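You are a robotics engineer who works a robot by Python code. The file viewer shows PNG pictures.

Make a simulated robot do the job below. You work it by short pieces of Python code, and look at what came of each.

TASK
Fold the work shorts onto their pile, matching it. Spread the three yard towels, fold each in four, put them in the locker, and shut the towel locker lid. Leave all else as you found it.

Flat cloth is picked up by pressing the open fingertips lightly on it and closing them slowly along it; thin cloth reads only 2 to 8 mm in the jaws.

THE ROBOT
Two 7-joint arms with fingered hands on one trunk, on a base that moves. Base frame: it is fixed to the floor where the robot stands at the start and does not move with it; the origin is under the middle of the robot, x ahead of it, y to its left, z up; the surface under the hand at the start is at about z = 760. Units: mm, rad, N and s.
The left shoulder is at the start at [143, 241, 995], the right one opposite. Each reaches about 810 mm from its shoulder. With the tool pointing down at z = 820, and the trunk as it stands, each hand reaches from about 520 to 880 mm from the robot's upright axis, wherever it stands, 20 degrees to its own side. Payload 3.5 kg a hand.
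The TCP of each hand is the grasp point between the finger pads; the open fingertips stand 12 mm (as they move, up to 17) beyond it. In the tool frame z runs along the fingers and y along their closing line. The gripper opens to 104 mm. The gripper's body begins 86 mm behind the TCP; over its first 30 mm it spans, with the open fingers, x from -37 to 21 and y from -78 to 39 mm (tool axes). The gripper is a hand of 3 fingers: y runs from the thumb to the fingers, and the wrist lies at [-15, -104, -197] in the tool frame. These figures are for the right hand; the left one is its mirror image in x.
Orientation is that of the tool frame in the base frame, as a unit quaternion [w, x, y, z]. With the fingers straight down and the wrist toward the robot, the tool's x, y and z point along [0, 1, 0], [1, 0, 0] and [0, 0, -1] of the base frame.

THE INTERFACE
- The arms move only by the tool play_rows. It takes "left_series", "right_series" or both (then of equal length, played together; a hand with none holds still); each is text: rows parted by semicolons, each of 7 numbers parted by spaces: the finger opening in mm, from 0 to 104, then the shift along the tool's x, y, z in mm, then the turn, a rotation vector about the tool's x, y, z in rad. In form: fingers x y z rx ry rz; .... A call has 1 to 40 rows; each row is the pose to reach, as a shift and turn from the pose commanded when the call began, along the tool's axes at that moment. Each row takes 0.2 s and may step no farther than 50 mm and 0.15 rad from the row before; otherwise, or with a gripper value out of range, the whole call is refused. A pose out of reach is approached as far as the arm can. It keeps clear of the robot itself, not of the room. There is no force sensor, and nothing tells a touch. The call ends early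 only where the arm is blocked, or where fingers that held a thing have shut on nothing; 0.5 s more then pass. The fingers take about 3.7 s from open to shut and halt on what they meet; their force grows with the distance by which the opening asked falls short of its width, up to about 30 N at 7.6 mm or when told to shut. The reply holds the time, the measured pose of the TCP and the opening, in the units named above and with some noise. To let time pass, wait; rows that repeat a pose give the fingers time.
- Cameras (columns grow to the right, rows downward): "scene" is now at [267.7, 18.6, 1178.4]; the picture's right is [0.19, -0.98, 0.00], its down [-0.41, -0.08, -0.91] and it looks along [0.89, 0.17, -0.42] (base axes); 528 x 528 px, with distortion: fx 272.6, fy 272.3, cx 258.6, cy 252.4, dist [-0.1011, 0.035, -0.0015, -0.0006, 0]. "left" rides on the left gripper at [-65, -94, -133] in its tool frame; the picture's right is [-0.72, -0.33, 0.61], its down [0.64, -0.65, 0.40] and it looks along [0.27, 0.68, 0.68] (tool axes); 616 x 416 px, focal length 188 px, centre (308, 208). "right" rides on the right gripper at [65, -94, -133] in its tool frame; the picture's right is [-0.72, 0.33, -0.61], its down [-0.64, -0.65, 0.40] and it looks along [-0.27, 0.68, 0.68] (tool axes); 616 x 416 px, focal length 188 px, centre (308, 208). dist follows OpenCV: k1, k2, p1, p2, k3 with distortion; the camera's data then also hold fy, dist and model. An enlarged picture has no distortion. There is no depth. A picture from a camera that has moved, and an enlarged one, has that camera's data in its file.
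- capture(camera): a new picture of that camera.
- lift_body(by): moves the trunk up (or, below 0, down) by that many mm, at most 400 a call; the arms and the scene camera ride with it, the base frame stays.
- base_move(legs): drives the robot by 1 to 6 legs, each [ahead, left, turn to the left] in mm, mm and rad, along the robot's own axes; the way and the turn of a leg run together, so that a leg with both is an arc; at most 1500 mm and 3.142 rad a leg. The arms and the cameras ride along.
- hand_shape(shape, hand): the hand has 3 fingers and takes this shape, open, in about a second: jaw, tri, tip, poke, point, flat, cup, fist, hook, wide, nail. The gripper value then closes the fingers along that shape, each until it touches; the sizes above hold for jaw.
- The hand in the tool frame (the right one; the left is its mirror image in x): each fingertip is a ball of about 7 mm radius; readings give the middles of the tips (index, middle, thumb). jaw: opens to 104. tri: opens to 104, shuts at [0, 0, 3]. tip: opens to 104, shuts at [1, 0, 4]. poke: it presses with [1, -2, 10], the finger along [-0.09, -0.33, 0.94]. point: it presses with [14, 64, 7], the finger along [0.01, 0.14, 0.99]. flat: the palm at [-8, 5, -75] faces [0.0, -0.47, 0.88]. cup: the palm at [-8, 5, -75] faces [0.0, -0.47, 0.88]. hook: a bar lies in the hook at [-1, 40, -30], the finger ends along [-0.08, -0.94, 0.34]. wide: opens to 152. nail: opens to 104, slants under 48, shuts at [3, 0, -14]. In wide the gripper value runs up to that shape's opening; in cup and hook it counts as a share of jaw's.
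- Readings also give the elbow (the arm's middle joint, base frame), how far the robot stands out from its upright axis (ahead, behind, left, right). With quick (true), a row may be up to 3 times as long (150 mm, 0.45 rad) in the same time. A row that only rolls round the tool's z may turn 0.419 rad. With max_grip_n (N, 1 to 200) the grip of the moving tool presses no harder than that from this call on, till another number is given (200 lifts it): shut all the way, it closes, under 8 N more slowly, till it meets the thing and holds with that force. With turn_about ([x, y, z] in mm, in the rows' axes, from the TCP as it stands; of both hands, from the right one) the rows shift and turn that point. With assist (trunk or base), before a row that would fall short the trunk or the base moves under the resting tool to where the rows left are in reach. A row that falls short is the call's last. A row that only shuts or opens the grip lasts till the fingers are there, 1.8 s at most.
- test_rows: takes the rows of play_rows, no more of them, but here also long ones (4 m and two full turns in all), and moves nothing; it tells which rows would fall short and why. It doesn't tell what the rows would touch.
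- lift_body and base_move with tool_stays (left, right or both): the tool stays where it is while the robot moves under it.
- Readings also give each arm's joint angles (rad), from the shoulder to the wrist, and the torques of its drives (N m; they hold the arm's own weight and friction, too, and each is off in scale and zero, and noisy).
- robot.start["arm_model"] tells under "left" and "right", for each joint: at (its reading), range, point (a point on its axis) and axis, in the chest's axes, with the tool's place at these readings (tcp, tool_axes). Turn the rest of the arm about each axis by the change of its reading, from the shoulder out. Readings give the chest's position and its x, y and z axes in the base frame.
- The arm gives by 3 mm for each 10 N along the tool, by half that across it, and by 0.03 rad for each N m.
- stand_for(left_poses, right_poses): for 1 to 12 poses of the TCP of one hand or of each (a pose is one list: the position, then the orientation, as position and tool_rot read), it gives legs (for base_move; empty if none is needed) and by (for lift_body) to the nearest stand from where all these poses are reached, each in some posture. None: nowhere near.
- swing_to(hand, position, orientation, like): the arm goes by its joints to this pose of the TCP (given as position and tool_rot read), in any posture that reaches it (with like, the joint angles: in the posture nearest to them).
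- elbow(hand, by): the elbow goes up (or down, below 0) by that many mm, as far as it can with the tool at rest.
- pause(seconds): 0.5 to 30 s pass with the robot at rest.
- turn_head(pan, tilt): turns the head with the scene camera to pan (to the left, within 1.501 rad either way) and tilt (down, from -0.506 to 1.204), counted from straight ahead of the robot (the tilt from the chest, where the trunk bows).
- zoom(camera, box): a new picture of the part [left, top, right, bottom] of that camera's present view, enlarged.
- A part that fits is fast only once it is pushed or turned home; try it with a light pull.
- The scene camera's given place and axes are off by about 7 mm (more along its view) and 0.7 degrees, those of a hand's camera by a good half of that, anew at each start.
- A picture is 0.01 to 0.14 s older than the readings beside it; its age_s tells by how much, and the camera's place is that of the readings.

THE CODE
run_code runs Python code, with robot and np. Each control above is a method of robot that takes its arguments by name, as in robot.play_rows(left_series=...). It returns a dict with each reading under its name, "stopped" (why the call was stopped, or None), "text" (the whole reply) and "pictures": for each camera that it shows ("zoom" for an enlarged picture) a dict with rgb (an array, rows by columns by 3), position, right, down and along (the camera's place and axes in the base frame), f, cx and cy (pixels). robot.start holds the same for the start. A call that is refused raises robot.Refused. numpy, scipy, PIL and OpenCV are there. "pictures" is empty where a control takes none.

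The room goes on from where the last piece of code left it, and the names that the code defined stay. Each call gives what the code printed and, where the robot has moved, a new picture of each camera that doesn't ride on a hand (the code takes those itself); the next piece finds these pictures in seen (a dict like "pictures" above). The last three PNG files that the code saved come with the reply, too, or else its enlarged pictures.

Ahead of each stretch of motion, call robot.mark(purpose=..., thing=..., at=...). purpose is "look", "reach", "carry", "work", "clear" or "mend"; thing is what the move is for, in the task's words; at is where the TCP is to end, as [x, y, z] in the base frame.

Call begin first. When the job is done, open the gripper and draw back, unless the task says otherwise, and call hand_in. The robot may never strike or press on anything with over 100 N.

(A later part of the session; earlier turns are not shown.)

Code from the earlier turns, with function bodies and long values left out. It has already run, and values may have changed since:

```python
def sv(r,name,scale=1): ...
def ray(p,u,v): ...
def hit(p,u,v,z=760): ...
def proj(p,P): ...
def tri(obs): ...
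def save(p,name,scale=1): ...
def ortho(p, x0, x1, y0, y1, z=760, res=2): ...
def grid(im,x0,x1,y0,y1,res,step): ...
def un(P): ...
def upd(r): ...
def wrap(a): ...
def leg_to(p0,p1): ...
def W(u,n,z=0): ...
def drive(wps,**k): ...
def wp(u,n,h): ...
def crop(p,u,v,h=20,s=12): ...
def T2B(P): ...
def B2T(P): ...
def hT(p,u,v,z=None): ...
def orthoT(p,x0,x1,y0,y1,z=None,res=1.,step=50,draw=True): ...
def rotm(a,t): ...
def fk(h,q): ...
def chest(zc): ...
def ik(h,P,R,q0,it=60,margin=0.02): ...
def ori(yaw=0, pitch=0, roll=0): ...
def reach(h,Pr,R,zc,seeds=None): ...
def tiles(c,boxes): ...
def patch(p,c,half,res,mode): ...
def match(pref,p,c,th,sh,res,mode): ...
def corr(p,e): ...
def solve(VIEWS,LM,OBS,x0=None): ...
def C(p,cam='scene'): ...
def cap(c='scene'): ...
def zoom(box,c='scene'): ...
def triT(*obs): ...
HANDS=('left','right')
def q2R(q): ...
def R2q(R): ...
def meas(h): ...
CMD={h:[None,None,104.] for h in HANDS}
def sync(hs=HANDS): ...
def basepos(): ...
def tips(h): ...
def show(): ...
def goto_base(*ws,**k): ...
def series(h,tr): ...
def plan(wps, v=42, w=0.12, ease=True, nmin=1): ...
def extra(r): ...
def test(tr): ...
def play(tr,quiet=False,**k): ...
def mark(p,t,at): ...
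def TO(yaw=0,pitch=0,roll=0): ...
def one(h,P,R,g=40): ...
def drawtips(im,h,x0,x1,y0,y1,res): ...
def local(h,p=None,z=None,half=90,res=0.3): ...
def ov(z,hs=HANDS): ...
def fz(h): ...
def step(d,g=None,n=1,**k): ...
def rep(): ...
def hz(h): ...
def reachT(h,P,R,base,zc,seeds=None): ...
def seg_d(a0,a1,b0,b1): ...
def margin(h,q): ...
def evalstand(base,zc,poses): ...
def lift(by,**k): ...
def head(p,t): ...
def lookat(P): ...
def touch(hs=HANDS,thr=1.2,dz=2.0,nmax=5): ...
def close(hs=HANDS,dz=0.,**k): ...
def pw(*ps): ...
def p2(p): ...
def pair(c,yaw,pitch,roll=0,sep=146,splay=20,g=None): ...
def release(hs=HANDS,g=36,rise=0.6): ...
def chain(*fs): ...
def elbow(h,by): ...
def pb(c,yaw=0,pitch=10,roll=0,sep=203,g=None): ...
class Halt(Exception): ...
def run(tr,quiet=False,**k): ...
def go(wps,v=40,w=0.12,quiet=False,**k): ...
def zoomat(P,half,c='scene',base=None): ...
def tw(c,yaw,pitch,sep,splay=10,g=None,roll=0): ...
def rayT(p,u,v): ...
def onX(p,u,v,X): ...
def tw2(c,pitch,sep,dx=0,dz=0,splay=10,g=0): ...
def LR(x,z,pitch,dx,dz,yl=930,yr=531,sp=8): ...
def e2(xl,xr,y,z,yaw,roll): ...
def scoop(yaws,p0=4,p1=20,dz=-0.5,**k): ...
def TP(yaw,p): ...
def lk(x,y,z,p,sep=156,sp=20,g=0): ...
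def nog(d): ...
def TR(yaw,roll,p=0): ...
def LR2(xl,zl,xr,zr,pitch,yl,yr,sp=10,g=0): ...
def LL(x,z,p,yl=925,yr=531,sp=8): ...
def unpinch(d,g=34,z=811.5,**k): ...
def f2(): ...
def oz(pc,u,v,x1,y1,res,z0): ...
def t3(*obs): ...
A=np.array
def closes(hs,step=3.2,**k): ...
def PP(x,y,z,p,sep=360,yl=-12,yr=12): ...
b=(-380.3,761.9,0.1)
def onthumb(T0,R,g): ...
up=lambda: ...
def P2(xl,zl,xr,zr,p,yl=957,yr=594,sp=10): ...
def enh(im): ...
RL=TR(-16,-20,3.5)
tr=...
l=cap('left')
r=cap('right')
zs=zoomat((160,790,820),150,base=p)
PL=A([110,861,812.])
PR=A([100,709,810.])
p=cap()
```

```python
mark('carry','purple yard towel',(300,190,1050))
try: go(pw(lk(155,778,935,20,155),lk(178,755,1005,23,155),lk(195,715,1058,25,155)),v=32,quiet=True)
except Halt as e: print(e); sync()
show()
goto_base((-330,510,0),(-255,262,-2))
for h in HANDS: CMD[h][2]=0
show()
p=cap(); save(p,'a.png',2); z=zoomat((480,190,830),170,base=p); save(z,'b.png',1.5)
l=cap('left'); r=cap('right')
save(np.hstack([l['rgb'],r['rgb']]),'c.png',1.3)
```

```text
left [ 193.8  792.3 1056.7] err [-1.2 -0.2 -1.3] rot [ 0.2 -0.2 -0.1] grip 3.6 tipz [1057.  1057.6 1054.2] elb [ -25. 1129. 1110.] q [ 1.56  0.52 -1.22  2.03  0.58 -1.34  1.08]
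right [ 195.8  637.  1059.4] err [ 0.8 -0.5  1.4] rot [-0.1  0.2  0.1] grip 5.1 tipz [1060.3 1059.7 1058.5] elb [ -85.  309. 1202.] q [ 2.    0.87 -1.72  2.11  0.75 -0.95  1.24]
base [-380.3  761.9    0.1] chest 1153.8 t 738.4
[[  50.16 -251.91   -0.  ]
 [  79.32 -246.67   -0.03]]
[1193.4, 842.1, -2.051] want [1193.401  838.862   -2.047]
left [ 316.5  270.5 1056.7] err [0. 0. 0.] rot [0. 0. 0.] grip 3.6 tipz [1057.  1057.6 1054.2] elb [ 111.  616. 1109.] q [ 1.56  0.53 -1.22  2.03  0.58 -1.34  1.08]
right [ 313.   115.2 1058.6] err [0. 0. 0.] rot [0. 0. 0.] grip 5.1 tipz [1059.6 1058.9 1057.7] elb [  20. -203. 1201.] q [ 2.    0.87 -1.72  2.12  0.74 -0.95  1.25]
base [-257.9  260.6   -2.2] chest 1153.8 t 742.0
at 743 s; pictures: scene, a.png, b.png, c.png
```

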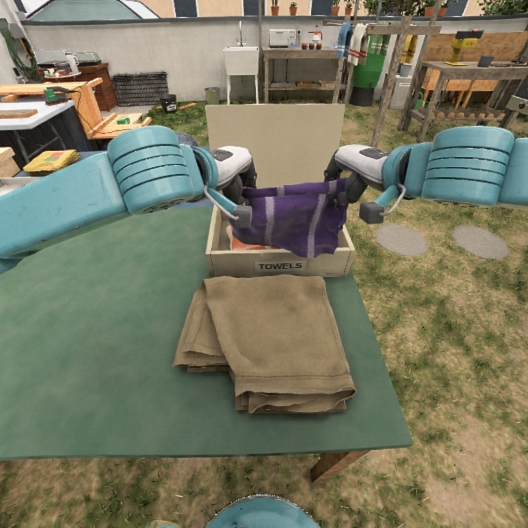

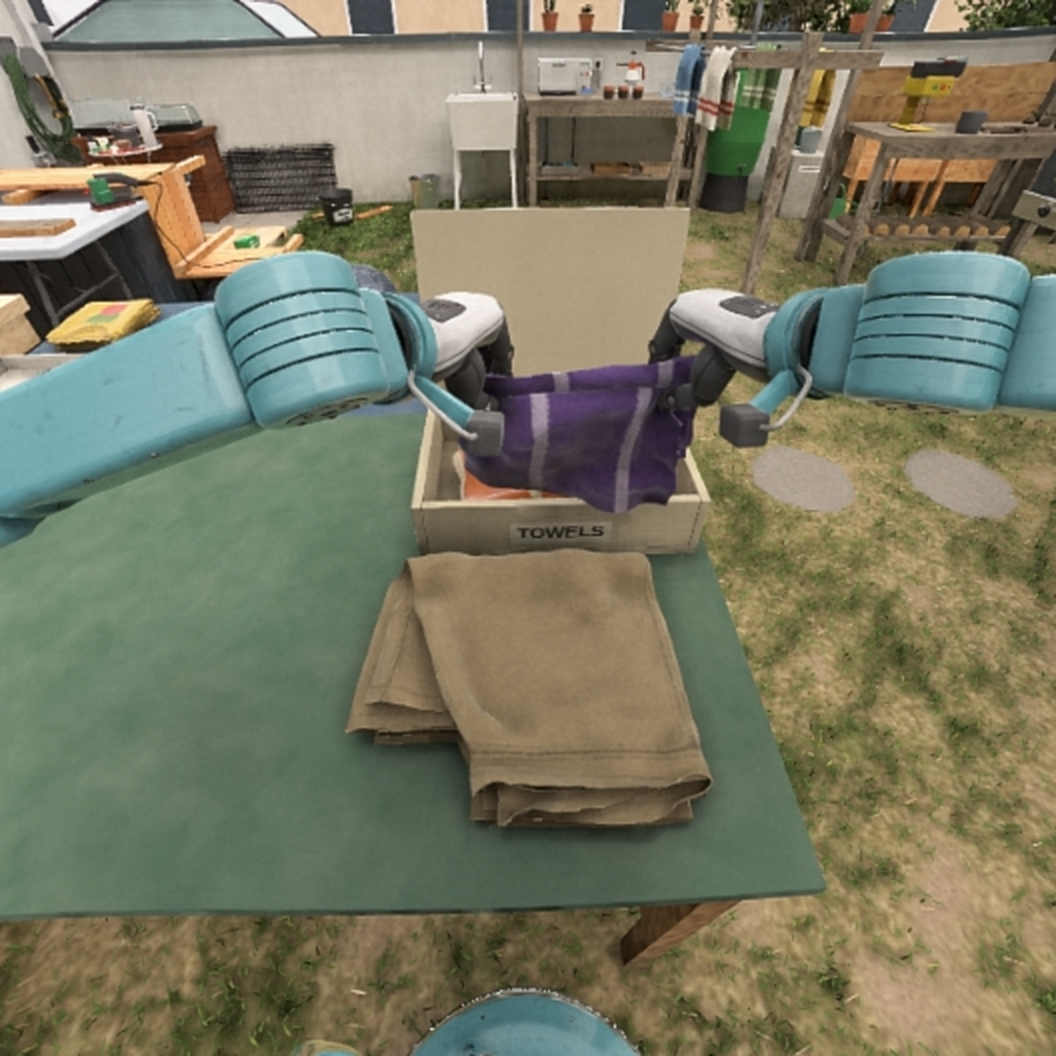

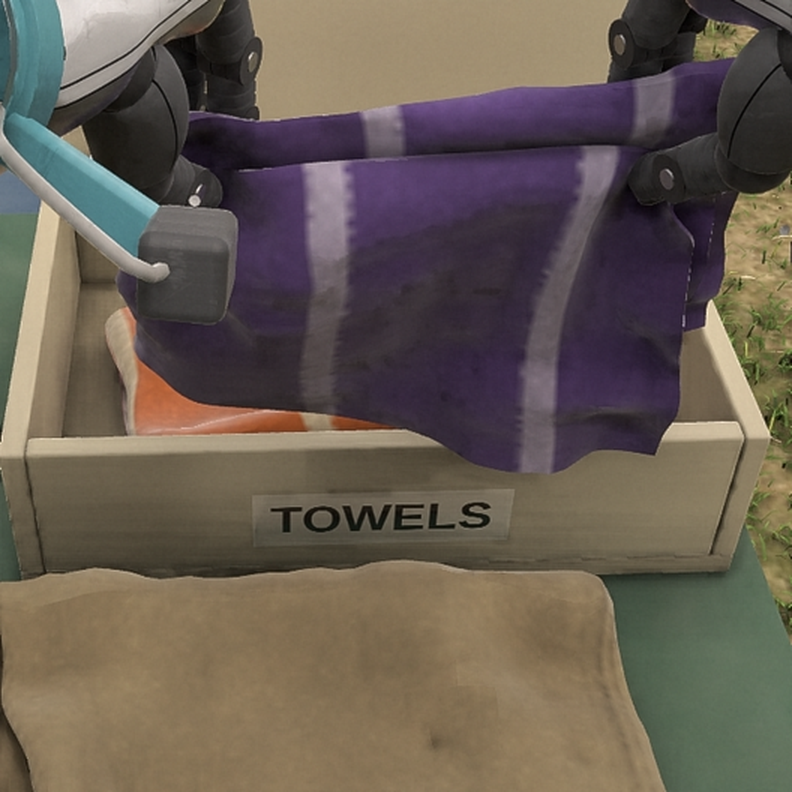

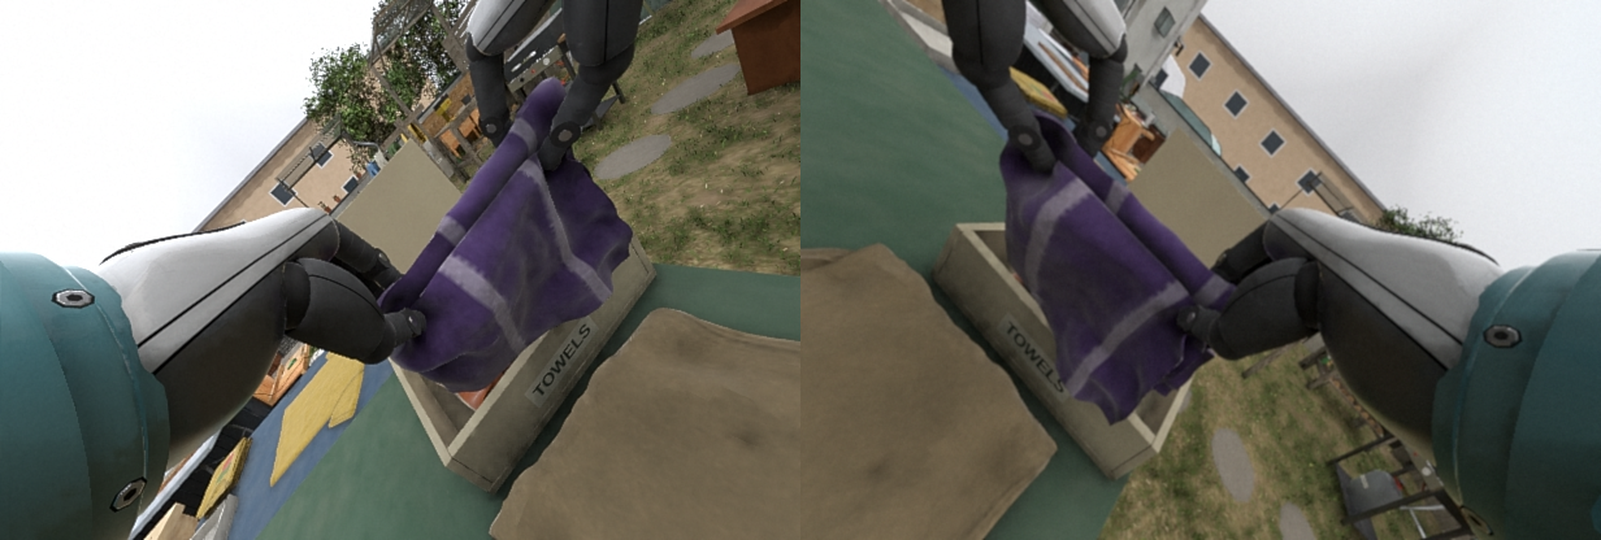

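```python
print(t3((z,320,412,1.5),(l,520,346,1.3),(r,1030-801,283,1.3)))
print(t3((z,538,473,1.5),(l,604,297,1.3),(r,1070-801,392,1.3)))
print(t3((z,657,455,1.5),(r,1115-801,424,1.3)))
print(t3((z,190,400,1.5),(l,470,392,1.3)))
b2=(-257.9,260.6,-2.2)
print(evalstand(b2,1154,[nog(lk(*a)) for a in [(505,199,1045,25),(552,199,995,24),(540,199,960,22),(494,199,905,12),(450,199,868,5)]]))
```

```text
(array([318.9, 225.4, 955.5]), array([ -2.6, -11.7,   2.1,   2. ,  -2.4,   3.5]))
(array([321.3, 133.7, 907.6]), array([-1.6, -0.9,  1.6,  0.6,  1.2, -0.3]))
(array([331.9,  81.2, 905.8]), array([-1.5, -1. ,  0. ,  1. ]))
(array([375.1, 281.6, 908.3]), array([-7.6, -3. ,  3.4, -1.7]))
['0.65,e1.1/0.79,e1.1 d306', '0.45,e0.6/0.57,e0.6 d304', '0.48,e0.7/0.61,e0.7 d301', '0.54,e0.8/0.68,e0.9 d282', '0.59,e1.0/0.75,e1.1 d267']
at 743 s; pictures: none, as the robot has not moved
```

```python
mark('carry','purple yard towel (into the locker)',(444,197,868))
tr=chain(lambda:plan(pw(lk(430,195,1060,25,155),lk(515,197,1046,25,155),lk(553,197,1010,24,156)),v=30),
         lambda:plan(pw(lk(538,197,968,22,156),lk(490,197,912,12,156),lk(444,197,868,5,156)),v=20))
try: run(tr)
except Halt as e: print(e); sync(); CMD['left'][2]=CMD['right'][2]=0
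p=cap(); z=zoomat((480,190,850),170,base=p); save(z,'b.png',1.5)
save(np.hstack([cap('left')['rgb'],cap('right')['rgb']]),'c.png',1.3)
```

```text
left [443.9 274.5 868.2] err [-0.1 -0.5  0.2] rot [-0.2 -0.1 -0. ] grip 3.6 tipz [864.8 866.4 866.6] elb [ 125.  516. 1066.] q [ 1.43  0.19 -1.31  1.01  0.82 -0.93  0.6 ]
right [444.  119.3 868. ] err [ 0.   0.3 -0. ] rot [ 0. -0.  0.] grip 5.1 tipz [865.6 866.7 867.9] elb [ 105.  -75. 1134.] q [ 1.72  0.36 -1.89  1.06  1.35 -0.59  0.53]
base [-257.8  260.1   -2.2] chest 1154.7 t 748.0
at 748 s; pictures: scene, b.png, c.png
```

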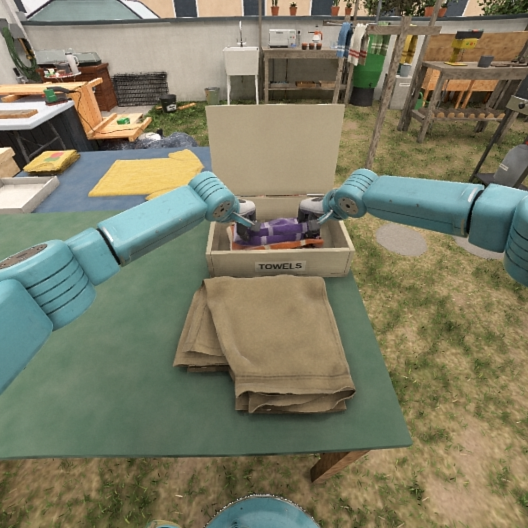

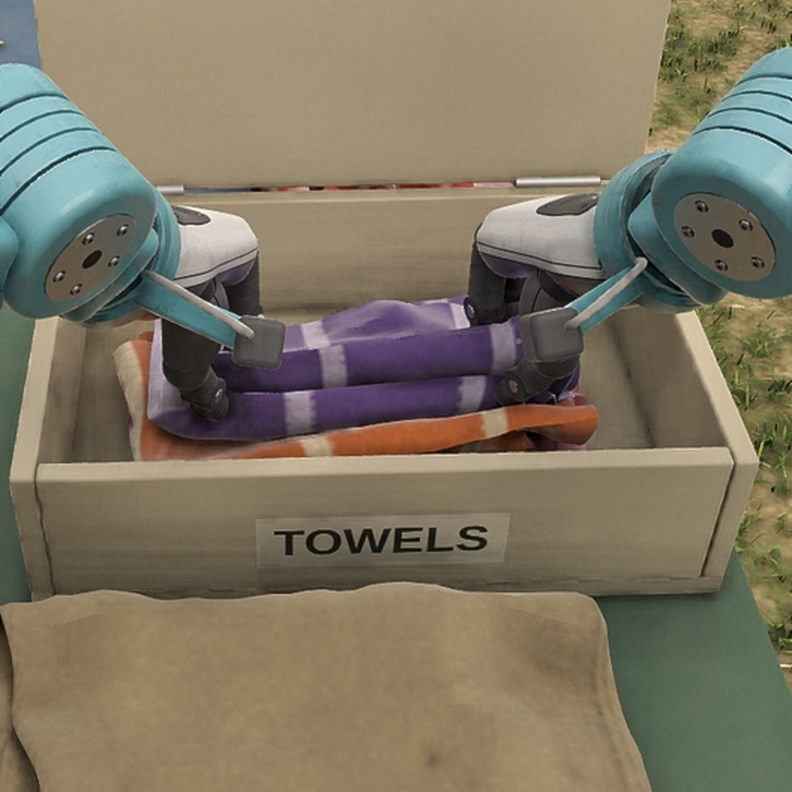

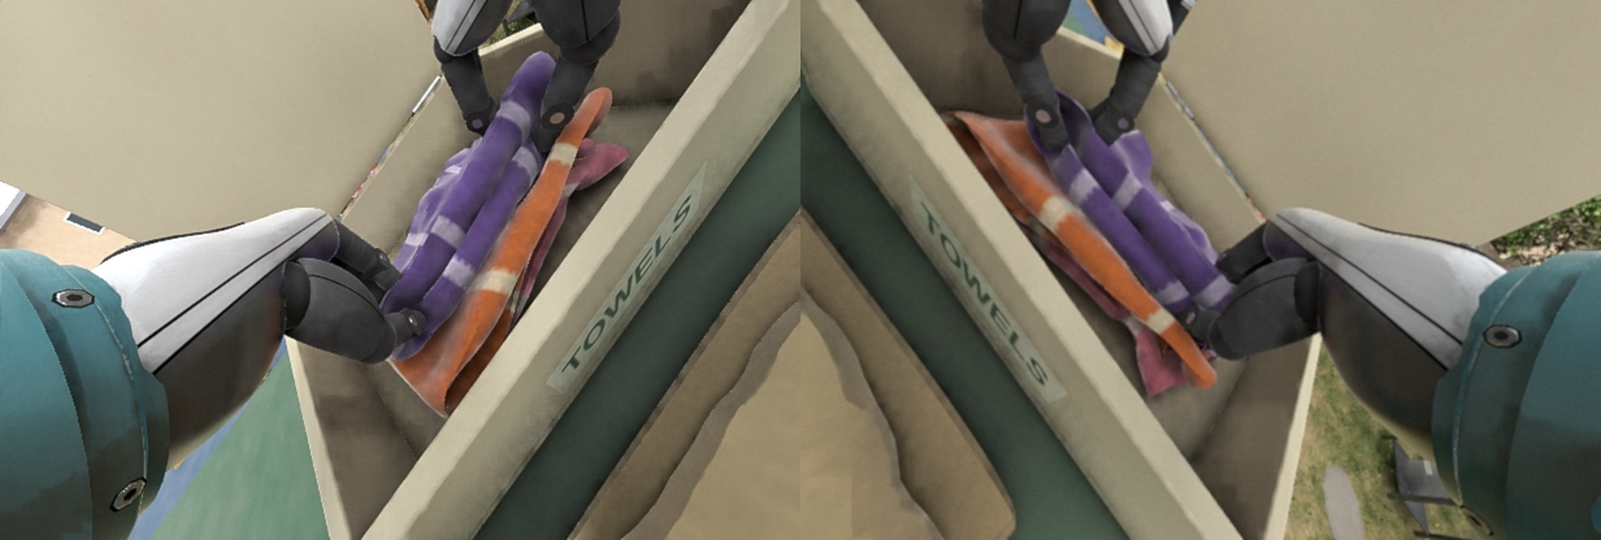

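```python
mark('clear','purple yard towel',(400,197,1000))
tr=chain(lambda:unpinch({'left':(-7,1,8),'right':(-7,-1,8)},g=30,z=868),
         lambda:plan(pw(lk(426,197,886,2,159,g=30),lk(419,197,906,2,160,g=30),lk(414,197,950,8,178,g=32),lk(395,197,1000,15,235,g=34)),v=24))
run(tr)
p=cap(); z=zoomat((480,190,860),170,base=p); save(z,'b.png',1.5)
l=cap('left'); r=cap('right')
save(np.hstack([orthoT(q,350,620,20,370,z=865,res=0.55,step=20) for q in (l,r)]),'c.png',1)
save(np.hstack([l['rgb'],r['rgb']]),'a.png',1.3)
```

```text
left [ 395.   314.8 1000.2] err [0.  0.3 0.2] rot [0.1 0.2 0.1] grip 32.4 tipz [1002. 1002.  991.] elb [ 112.  611. 1101.] q [ 1.53  0.51 -1.22  1.64  0.76 -1.16  0.82]
right [ 394.7   79.3 1000.7] err [-0.3 -0.2  0.7] rot [0.2 0.1 0. ] grip 34.2 tipz [1003.6 1002.8  991.2] elb [  49. -172. 1198.] q [ 1.98  0.73 -1.86  1.63  1.12 -0.68  0.82]
base [-257.8  260.1   -2.2] chest 1153.6 t 751.4
at 751 s; pictures: scene, b.png, c.png, a.png
```

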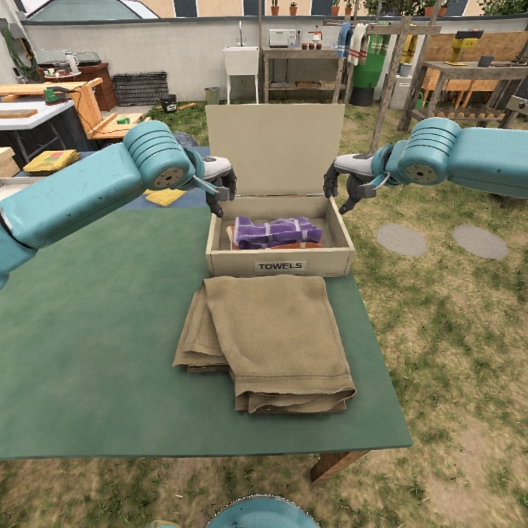

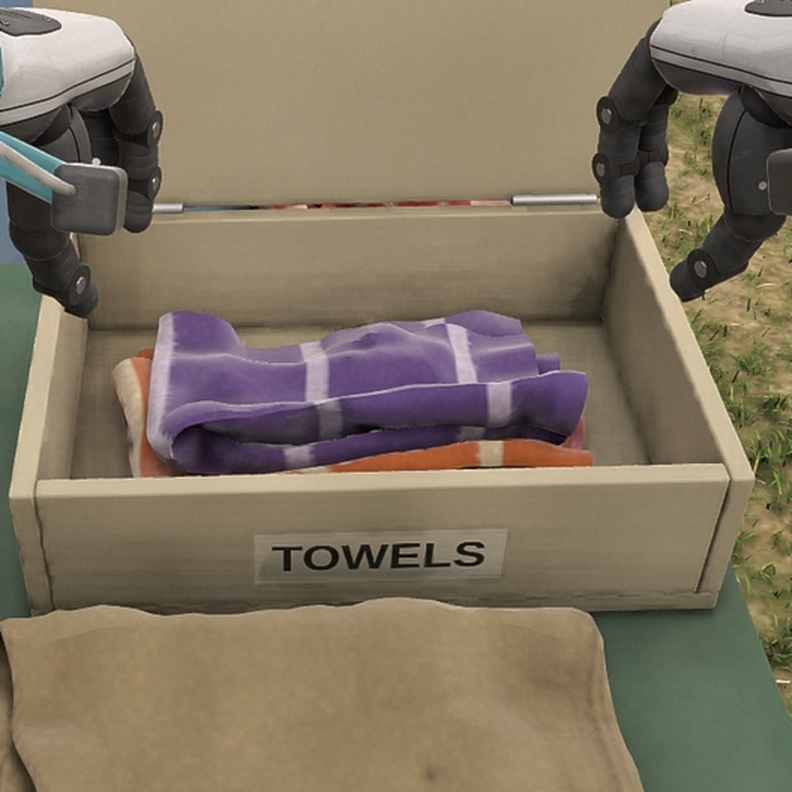

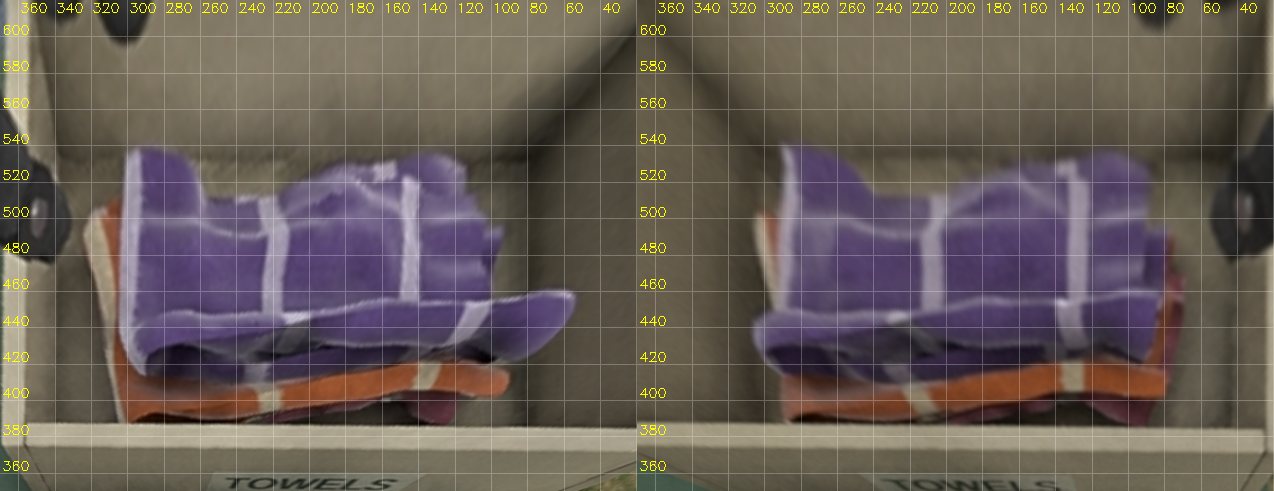

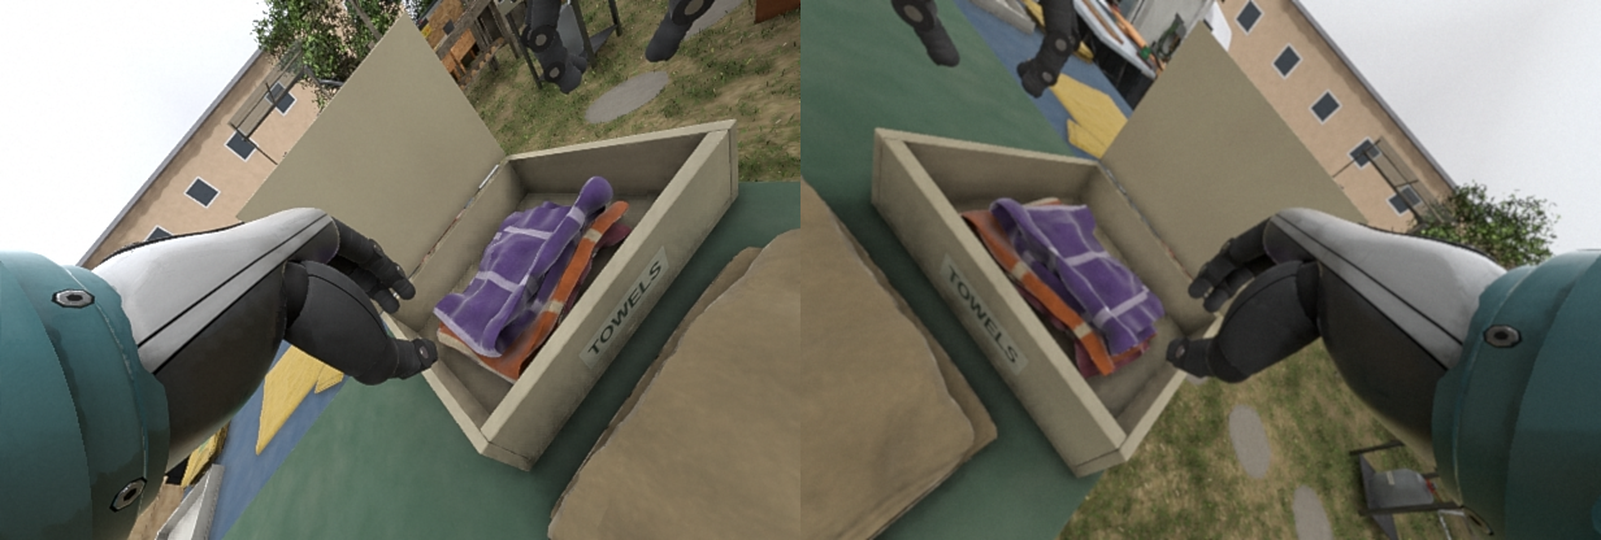

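```python
zl=zoom([320,115,510,300],'left'); zr=zoom([110,140,300,300],'right')
save(zl,'a.png',1.6); save(zr,'b.png',1.6)
print('lid TL',t3((p,206*2+1,104*2,2),(l,237,217,1.3),(r,1203-801,17,1.3)))
print('lid TR',t3((p,344*2,104*2,2),(l,404,14,1.3),(r,1367-801,219,1.3)))
print('front L',t3((z,10,497,1.5),(l,481,455,1.3),(r,876-801,128,1.3)))
print('front R',t3((z,754,480,1.5),(l,735,121,1.3),(r,1120-801,460,1.3)))
zt=zoom([190,85,360,215]); save(zt,'c.png',1.6)
```

```text
lid TL (array([ 631.8,  358.3, 1131.8]), array([-0.4,  0.8, -3.3, -2.4, -1. ,  3.1]))
lid TR (array([ 629.8,   21.2, 1130.3]), array([-0.7,  0.3, -1.2, -2.1, -0.9,  1.7]))
front L (array([363.6, 361.7, 887.7]), array([-0.6, -1.8, -0. ,  0.1, -0.9,  0.9]))
front R (array([360.5,  21.9, 885.1]), array([-4.2,  0.5,  3.2, -0.2,  3.1,  0.2]))
at 751 s; pictures: a.png, b.png, c.png
```

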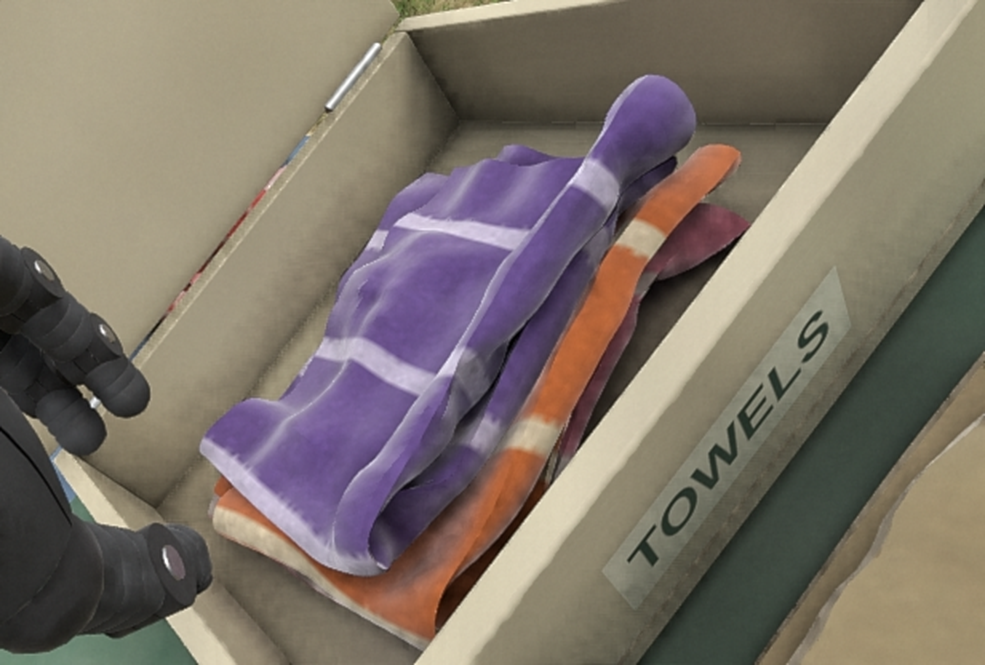

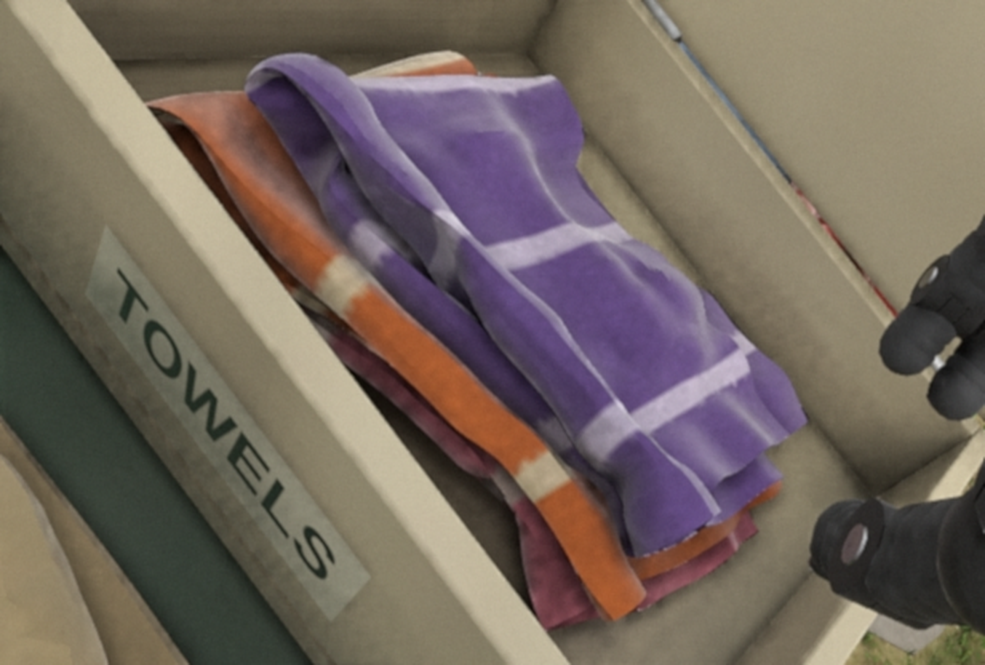

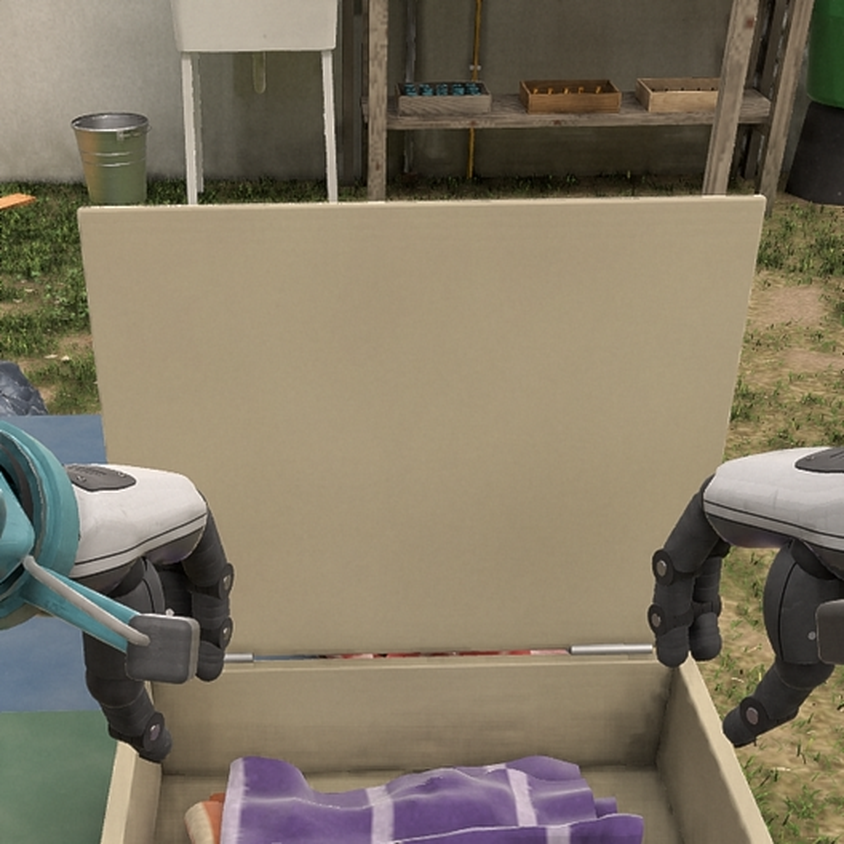

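```python
print('s1 top',t3((z,498,383,1.5),(zl,580,168,1.6),(zr,626,412,1.6)))
print('s2 top',t3((z,328,402,1.5),(zl,450,362,1.6),(zr,450,218,1.6)))
print('R end top',t3((z,586,373,1.5),(zl,645,76,1.6),(zr,720,512,1.6)))
print('far L',t3((z,163,314,1.5),(zl,202,445,1.6),(zr,553,77,1.6)))
print('s1 far',t3((z,455,325,1.5),(zl,405,219,1.6),(zr,742,362,1.6)))
print('s2 far',t3((z,313,343,1.5),(zl,322,347,1.6),(zr,622,230,1.6)))
print('s1 valley',t3((zl,522,240,1.6),(zr,645,422,1.6)))
print('orange s',t3((z,490,452,1.5),(zl,642,237,1.6),(zr,542,477,1.6)))
print('hinge R',t3((z,512,200,1.5),(zl,330,107,1.6)),t3((z,598,199,1.5),(zl,377,47,1.6)))
```

```text
s1 top (array([430.3, 128.3, 892.6]), array([-1.4, -1.8,  0.9,  0.4, -0.3,  2.5]))
s2 top (array([428.6, 214.2, 885.7]), array([-3.7, -2.6,  3. , -0.8,  0.2,  3.5]))
R end top (array([432.8,  84.2, 894.2]), array([-1.2, -0.7, -1.3, -0.9, -1.5,  3.1]))
far L (array([553.1, 297.7, 850.4]), array([ 0.2, -0.5, -1.3, -0.8, -1.9,  1.2]))
s1 far (array([543.6, 129.2, 842.4]), array([-0.6,  0.8, -0.4, -0.9,  0. ,  0.2]))
s2 far (array([537.5, 213.8, 838.6]), array([-2.5, -0.8,  0.3, -1.7, -0.9,  1.9]))
s1 valley (array([475.3, 129.8, 841.9]), array([-2.2, -1.3, -2.4,  1.7]))
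orange s (array([417.8, 130.1, 857. ]), array([-0.9, -0.7,  0.5,  0.1,  0. ,  1.3]))
hinge R (array([604.3,  90.5, 888. ]), array([-0. ,  0.6, -0.4, -0.3])) (array([614.5,  36. , 881.3]), array([-0. ,  0.2, -0.1, -0.1]))
at 751 s; pictures: none, as the robot has not moved
```

```python
HG=A([608.,886.]); YL=82
def lidpose(th,pt,g,d=26,off=5.5,yaw=0):
    t=np.radians(th); e=A([-np.sin(t),np.cos(t)]); n=A([np.cos(t),np.sin(t)]); M=HG+(246-d)*e+off*n; R=TP(yaw,pt)
    return (A([M[0],YL,M[1]])-3.5*R[:,2],R,g)
for pt in (30,35,40,45):
    print(pt,evalstand(b2,1154,[{'right':(A([627,YL,1138.]),TP(0,pt))},{'right':(A([627,YL,1100.]),TP(0,pt))}]+[{'right':lidpose(t,pt,28)[:2]} for t in (20,50,85)]))
mark('work','purple yard towel (pat it flat)',(462,197,845))
tr=chain(lambda:plan(pw(lk(445,197,950,6,170,g=42),lk(463,197,912,2,158,g=44),lk(462,197,870,2,156,g=44),lk(459,197,843,2,156,g=48)),v=28),
         lambda:plan(pw(lk(459,197,843,2,156,g=48)),ease=False),
         lambda:plan(pw(lk(459,197,880,2,156,g=48),lk(450,197,945,8,185,g=48),lk(425,197,1000,18,240,g=48)),v=32))
run(tr)
p=cap(); z=zoomat((480,190,860),170,base=p); save(z,'b.png',1.5)
zl=zoomat((480,190,850),110,'left'); zr=zoomat((480,190,850),110,'right'); save(zl,'a.png',1.5); save(zr,'c.png',1.5)
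```

```text
30 ['Xr', 'Xr', '0.73,e1.0', '0.85,e1.7', '0.67,e1.8']
35 ['Xr', 'Xr', '0.77,e1.1', '0.80,e1.7', '0.66,e1.9']
40 ['Xr', 'Xr', '0.80,e1.2', '0.76,e1.8', '0.65,e1.9']
45 ['Xr', 'Xr', '0.82,e1.3', '0.74,e1.8', '0.66,e1.9']
left [ 424.8  317.2 1000.2] err [-0.2  0.2  0.2] rot [0.  0.1 0.1] grip 47.4 tipz [1005.9 1005.7  986.8] elb [ 114.  605. 1100.] q [ 1.53  0.49 -1.23  1.53  0.74 -1.05  0.78]
right [ 425.1   77.4 1000.4] err [0.1 0.4 0.4] rot [-0.2  0.1 -0.2] grip 47.7 tipz [1006.5 1006.1  987.6] elb [  60. -159. 1196.] q [ 1.96  0.67 -1.88  1.51  1.12 -0.59  0.79]
base [-257.8  260.1   -2.2] chest 1153.7 t 755.5
at 755 s; pictures: scene, b.png, a.png, c.png
```

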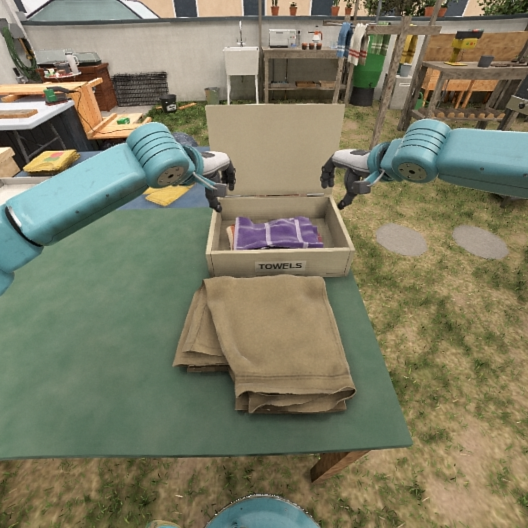

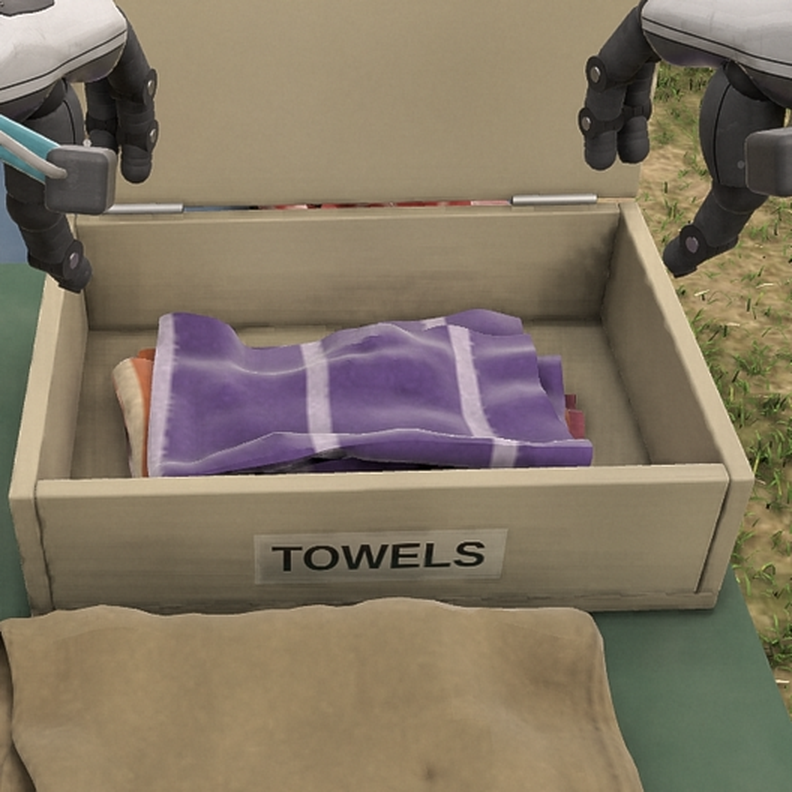

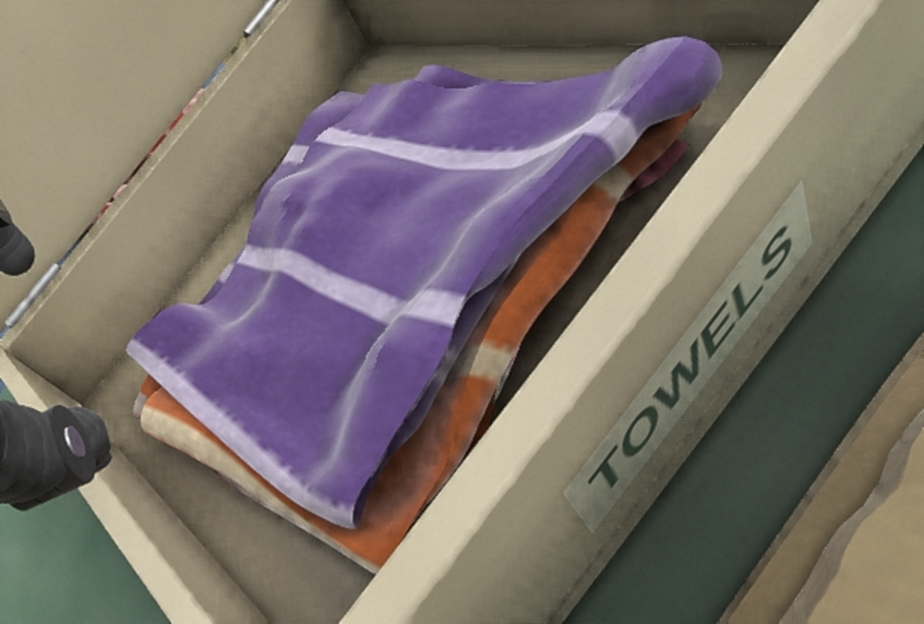

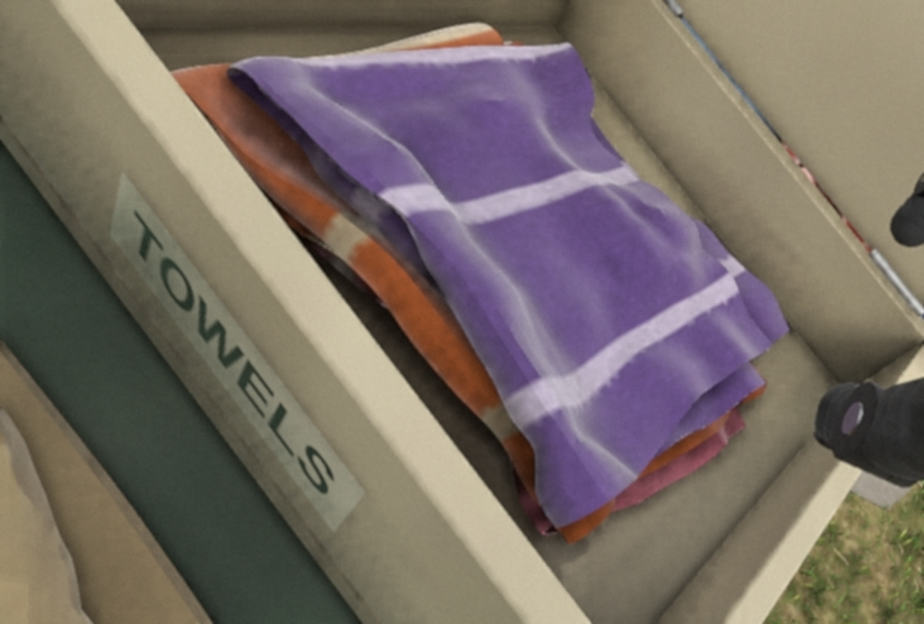

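```python
for bb in [(-258,260,10),(-258,260,16),(-258,260,22)]:
  for pt in (40,46):
    print(bb,pt,evalstand(bb,1154,[{'right':(A([627,YL,1138.]),TP(0,pt))},{'right':(A([627,YL,1100.]),TP(0,pt))}]+[{'right':lidpose(t,pt,28)[:2]} for t in (20,50,85)]+[{'right':(A([360,YL,890.]),TP(0,30))}]))
```

```text
(-258, 260, 10) 40 ['0.80,e0.8', '0.84,e0.9', '0.99,e1.5', '0.52,e2.0', '0.44,e2.1', '0.38,e2.1']
(-258, 260, 10) 46 ['0.90,e0.9', '0.92,e1.0', '0.94,e1.6', '0.50,e2.0', '0.46,e2.1', '0.38,e2.1']
(-258, 260, 16) 40 ['1.01,e1.0', '1.04,e1.1', '0.86,e1.7', '0.42,e2.1', '0.35,e2.2', '0.30,e2.2']
(-258, 260, 16) 46 ['1.09,e1.1', '1.11,e1.1', '0.82,e1.7', '0.40,e2.1', '0.37,e2.1', '0.30,e2.2']
(-258, 260, 22) 40 ['1.17,e1.2', '1.20,e1.2', '0.76,e1.8', '0.34,e2.2', '0.28,e2.2', '0.22,e2.3']
(-258, 260, 22) 46 ['1.24,e1.3', '1.22,e1.3', '0.71,e1.8', '0.32,e2.2', '0.30,e2.2', '0.22,e2.3']
at 755 s; pictures: none, as the robot has not moved
```

```python
mark('reach','towel locker lid',(627,YL,1100))
goto_base((-257,260,11))
go({'right':[((490,170,1070),TP(12,32),50),((560,100,1135),TP(2,42),50),((596,YL,1146),TP(0,42),50)]},v=40)
p=cap(); save(p,'a.png',2); r=cap('right'); save(r,'b.png',1.6)
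zs=zoomat((620,110,1110),90,base=p); save(zs,'c.png',1.5)
```

```text
[[ 0.79 -0.18  0.23]]
[1190.0, 840.6, -1.822] want [1192.447  841.524   -1.82 ]
left [ 394.8  470.3 1000.5] err [ 0.   0.1 -0.2] rot [-0.1  0.1 -0. ] grip 47.4 tipz [1006.2 1006.   987.1] elb [  26.  680. 1100.] q [ 1.53  0.49 -1.23  1.53  0.73 -1.05  0.78]
right [ 595.4   82.3 1145.5] err [-0.6  0.3 -0.5] rot [ 0.  -0.1 -0.2] grip 48.9 tipz [1164.4 1164.1 1121.5] elb [ 147.  -76. 1202.] q [ 1.97  0.67 -1.73  1.13  0.54 -0.69  1.24]
base [-255.1  258.2   10.9] chest 1153.2 t 760.1
at 760 s; pictures: scene, a.png, b.png, c.png
```

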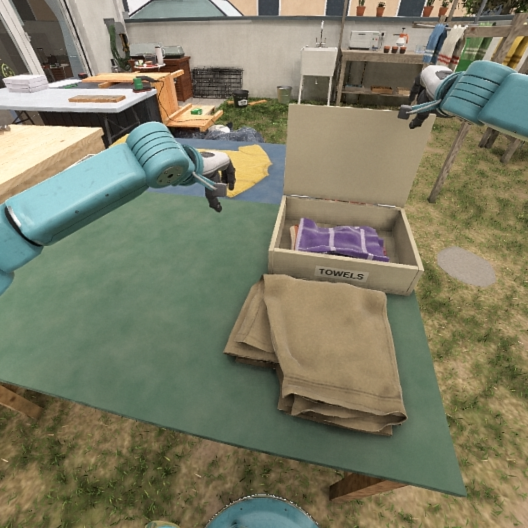

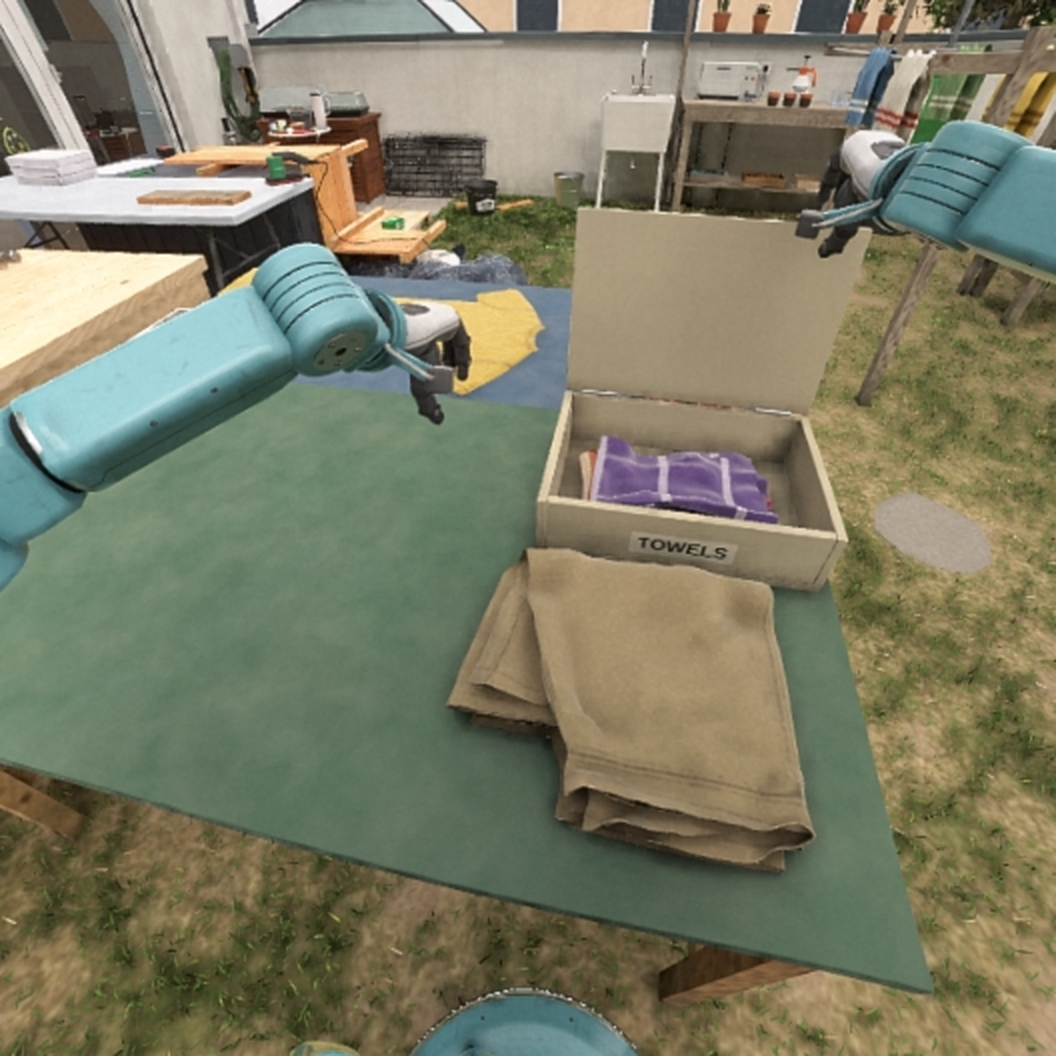

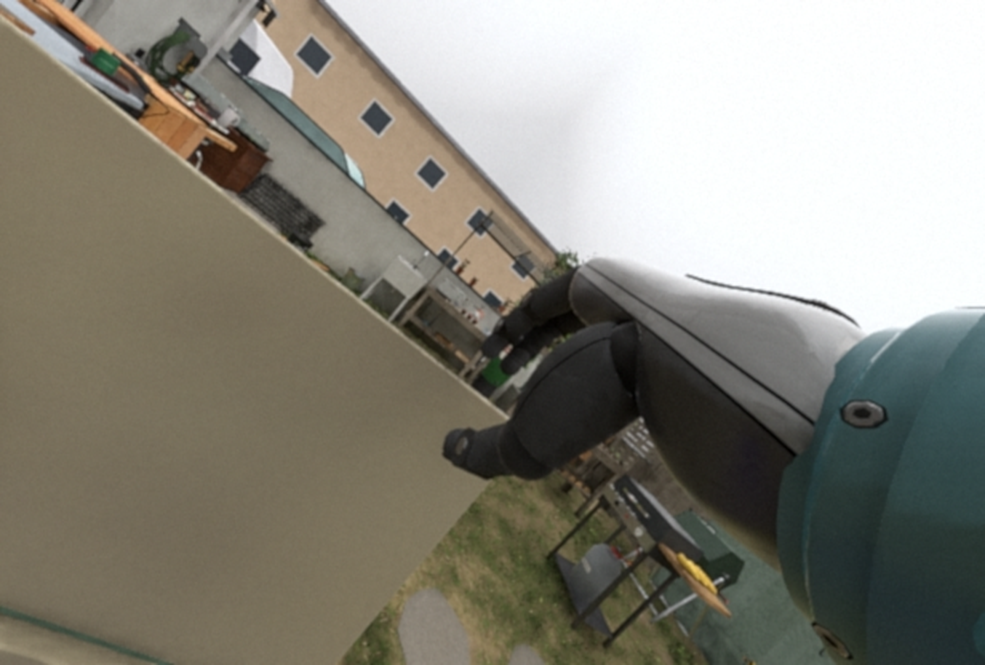

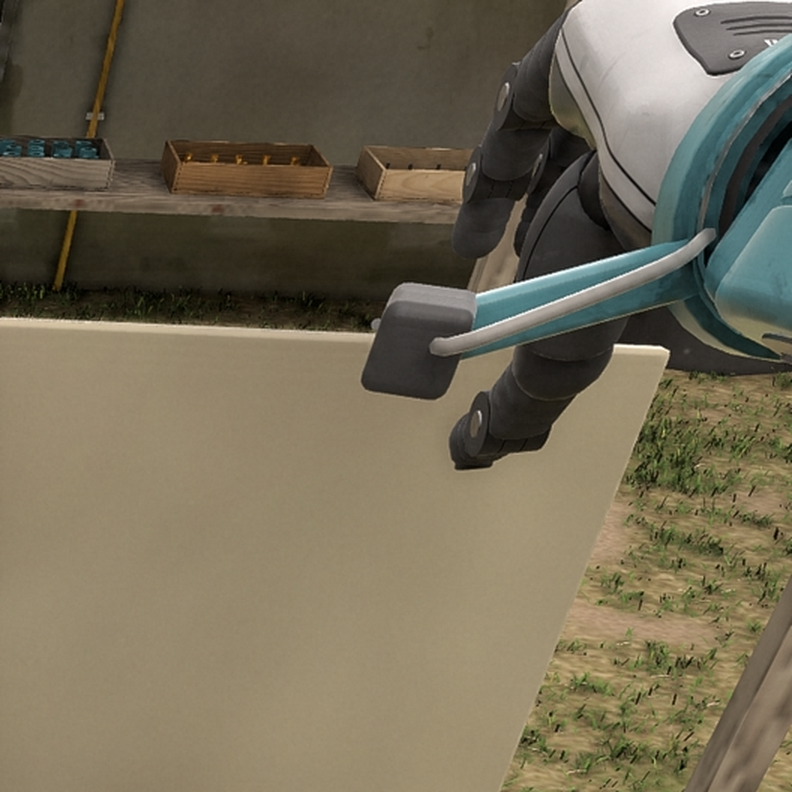

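```python
l=cap('left'); save(l,'a.png',1.6)
for P in ([631,359,1131],[631,22,1131],[608,361,886]):
    print(proj(l,T2B([P])).round(1), proj(r,T2B([P])).round(1), proj(p,T2B([P])).round(1))
im=l['rgb'].copy()
zs2=zoomat((625,340,1110),45,base=p); save(zs2,'b.png',1.2)
zl=zoomat((625,300,1110),70,'left',base=l)
if zl is not None: save(zl,'c.png',1.4)
```

```text
[[270.5  69.6]] [[-21.8  -4.3]] [[289.6 103.4]]
[[ 445.1 -143.3]] [[326.1 268.8]] [[433.7 114. ]]
[[362.8 176.7]] [[-315.   277.6]] [[282.7 194.9]]
at 760 s; pictures: a.png, b.png, c.png
```

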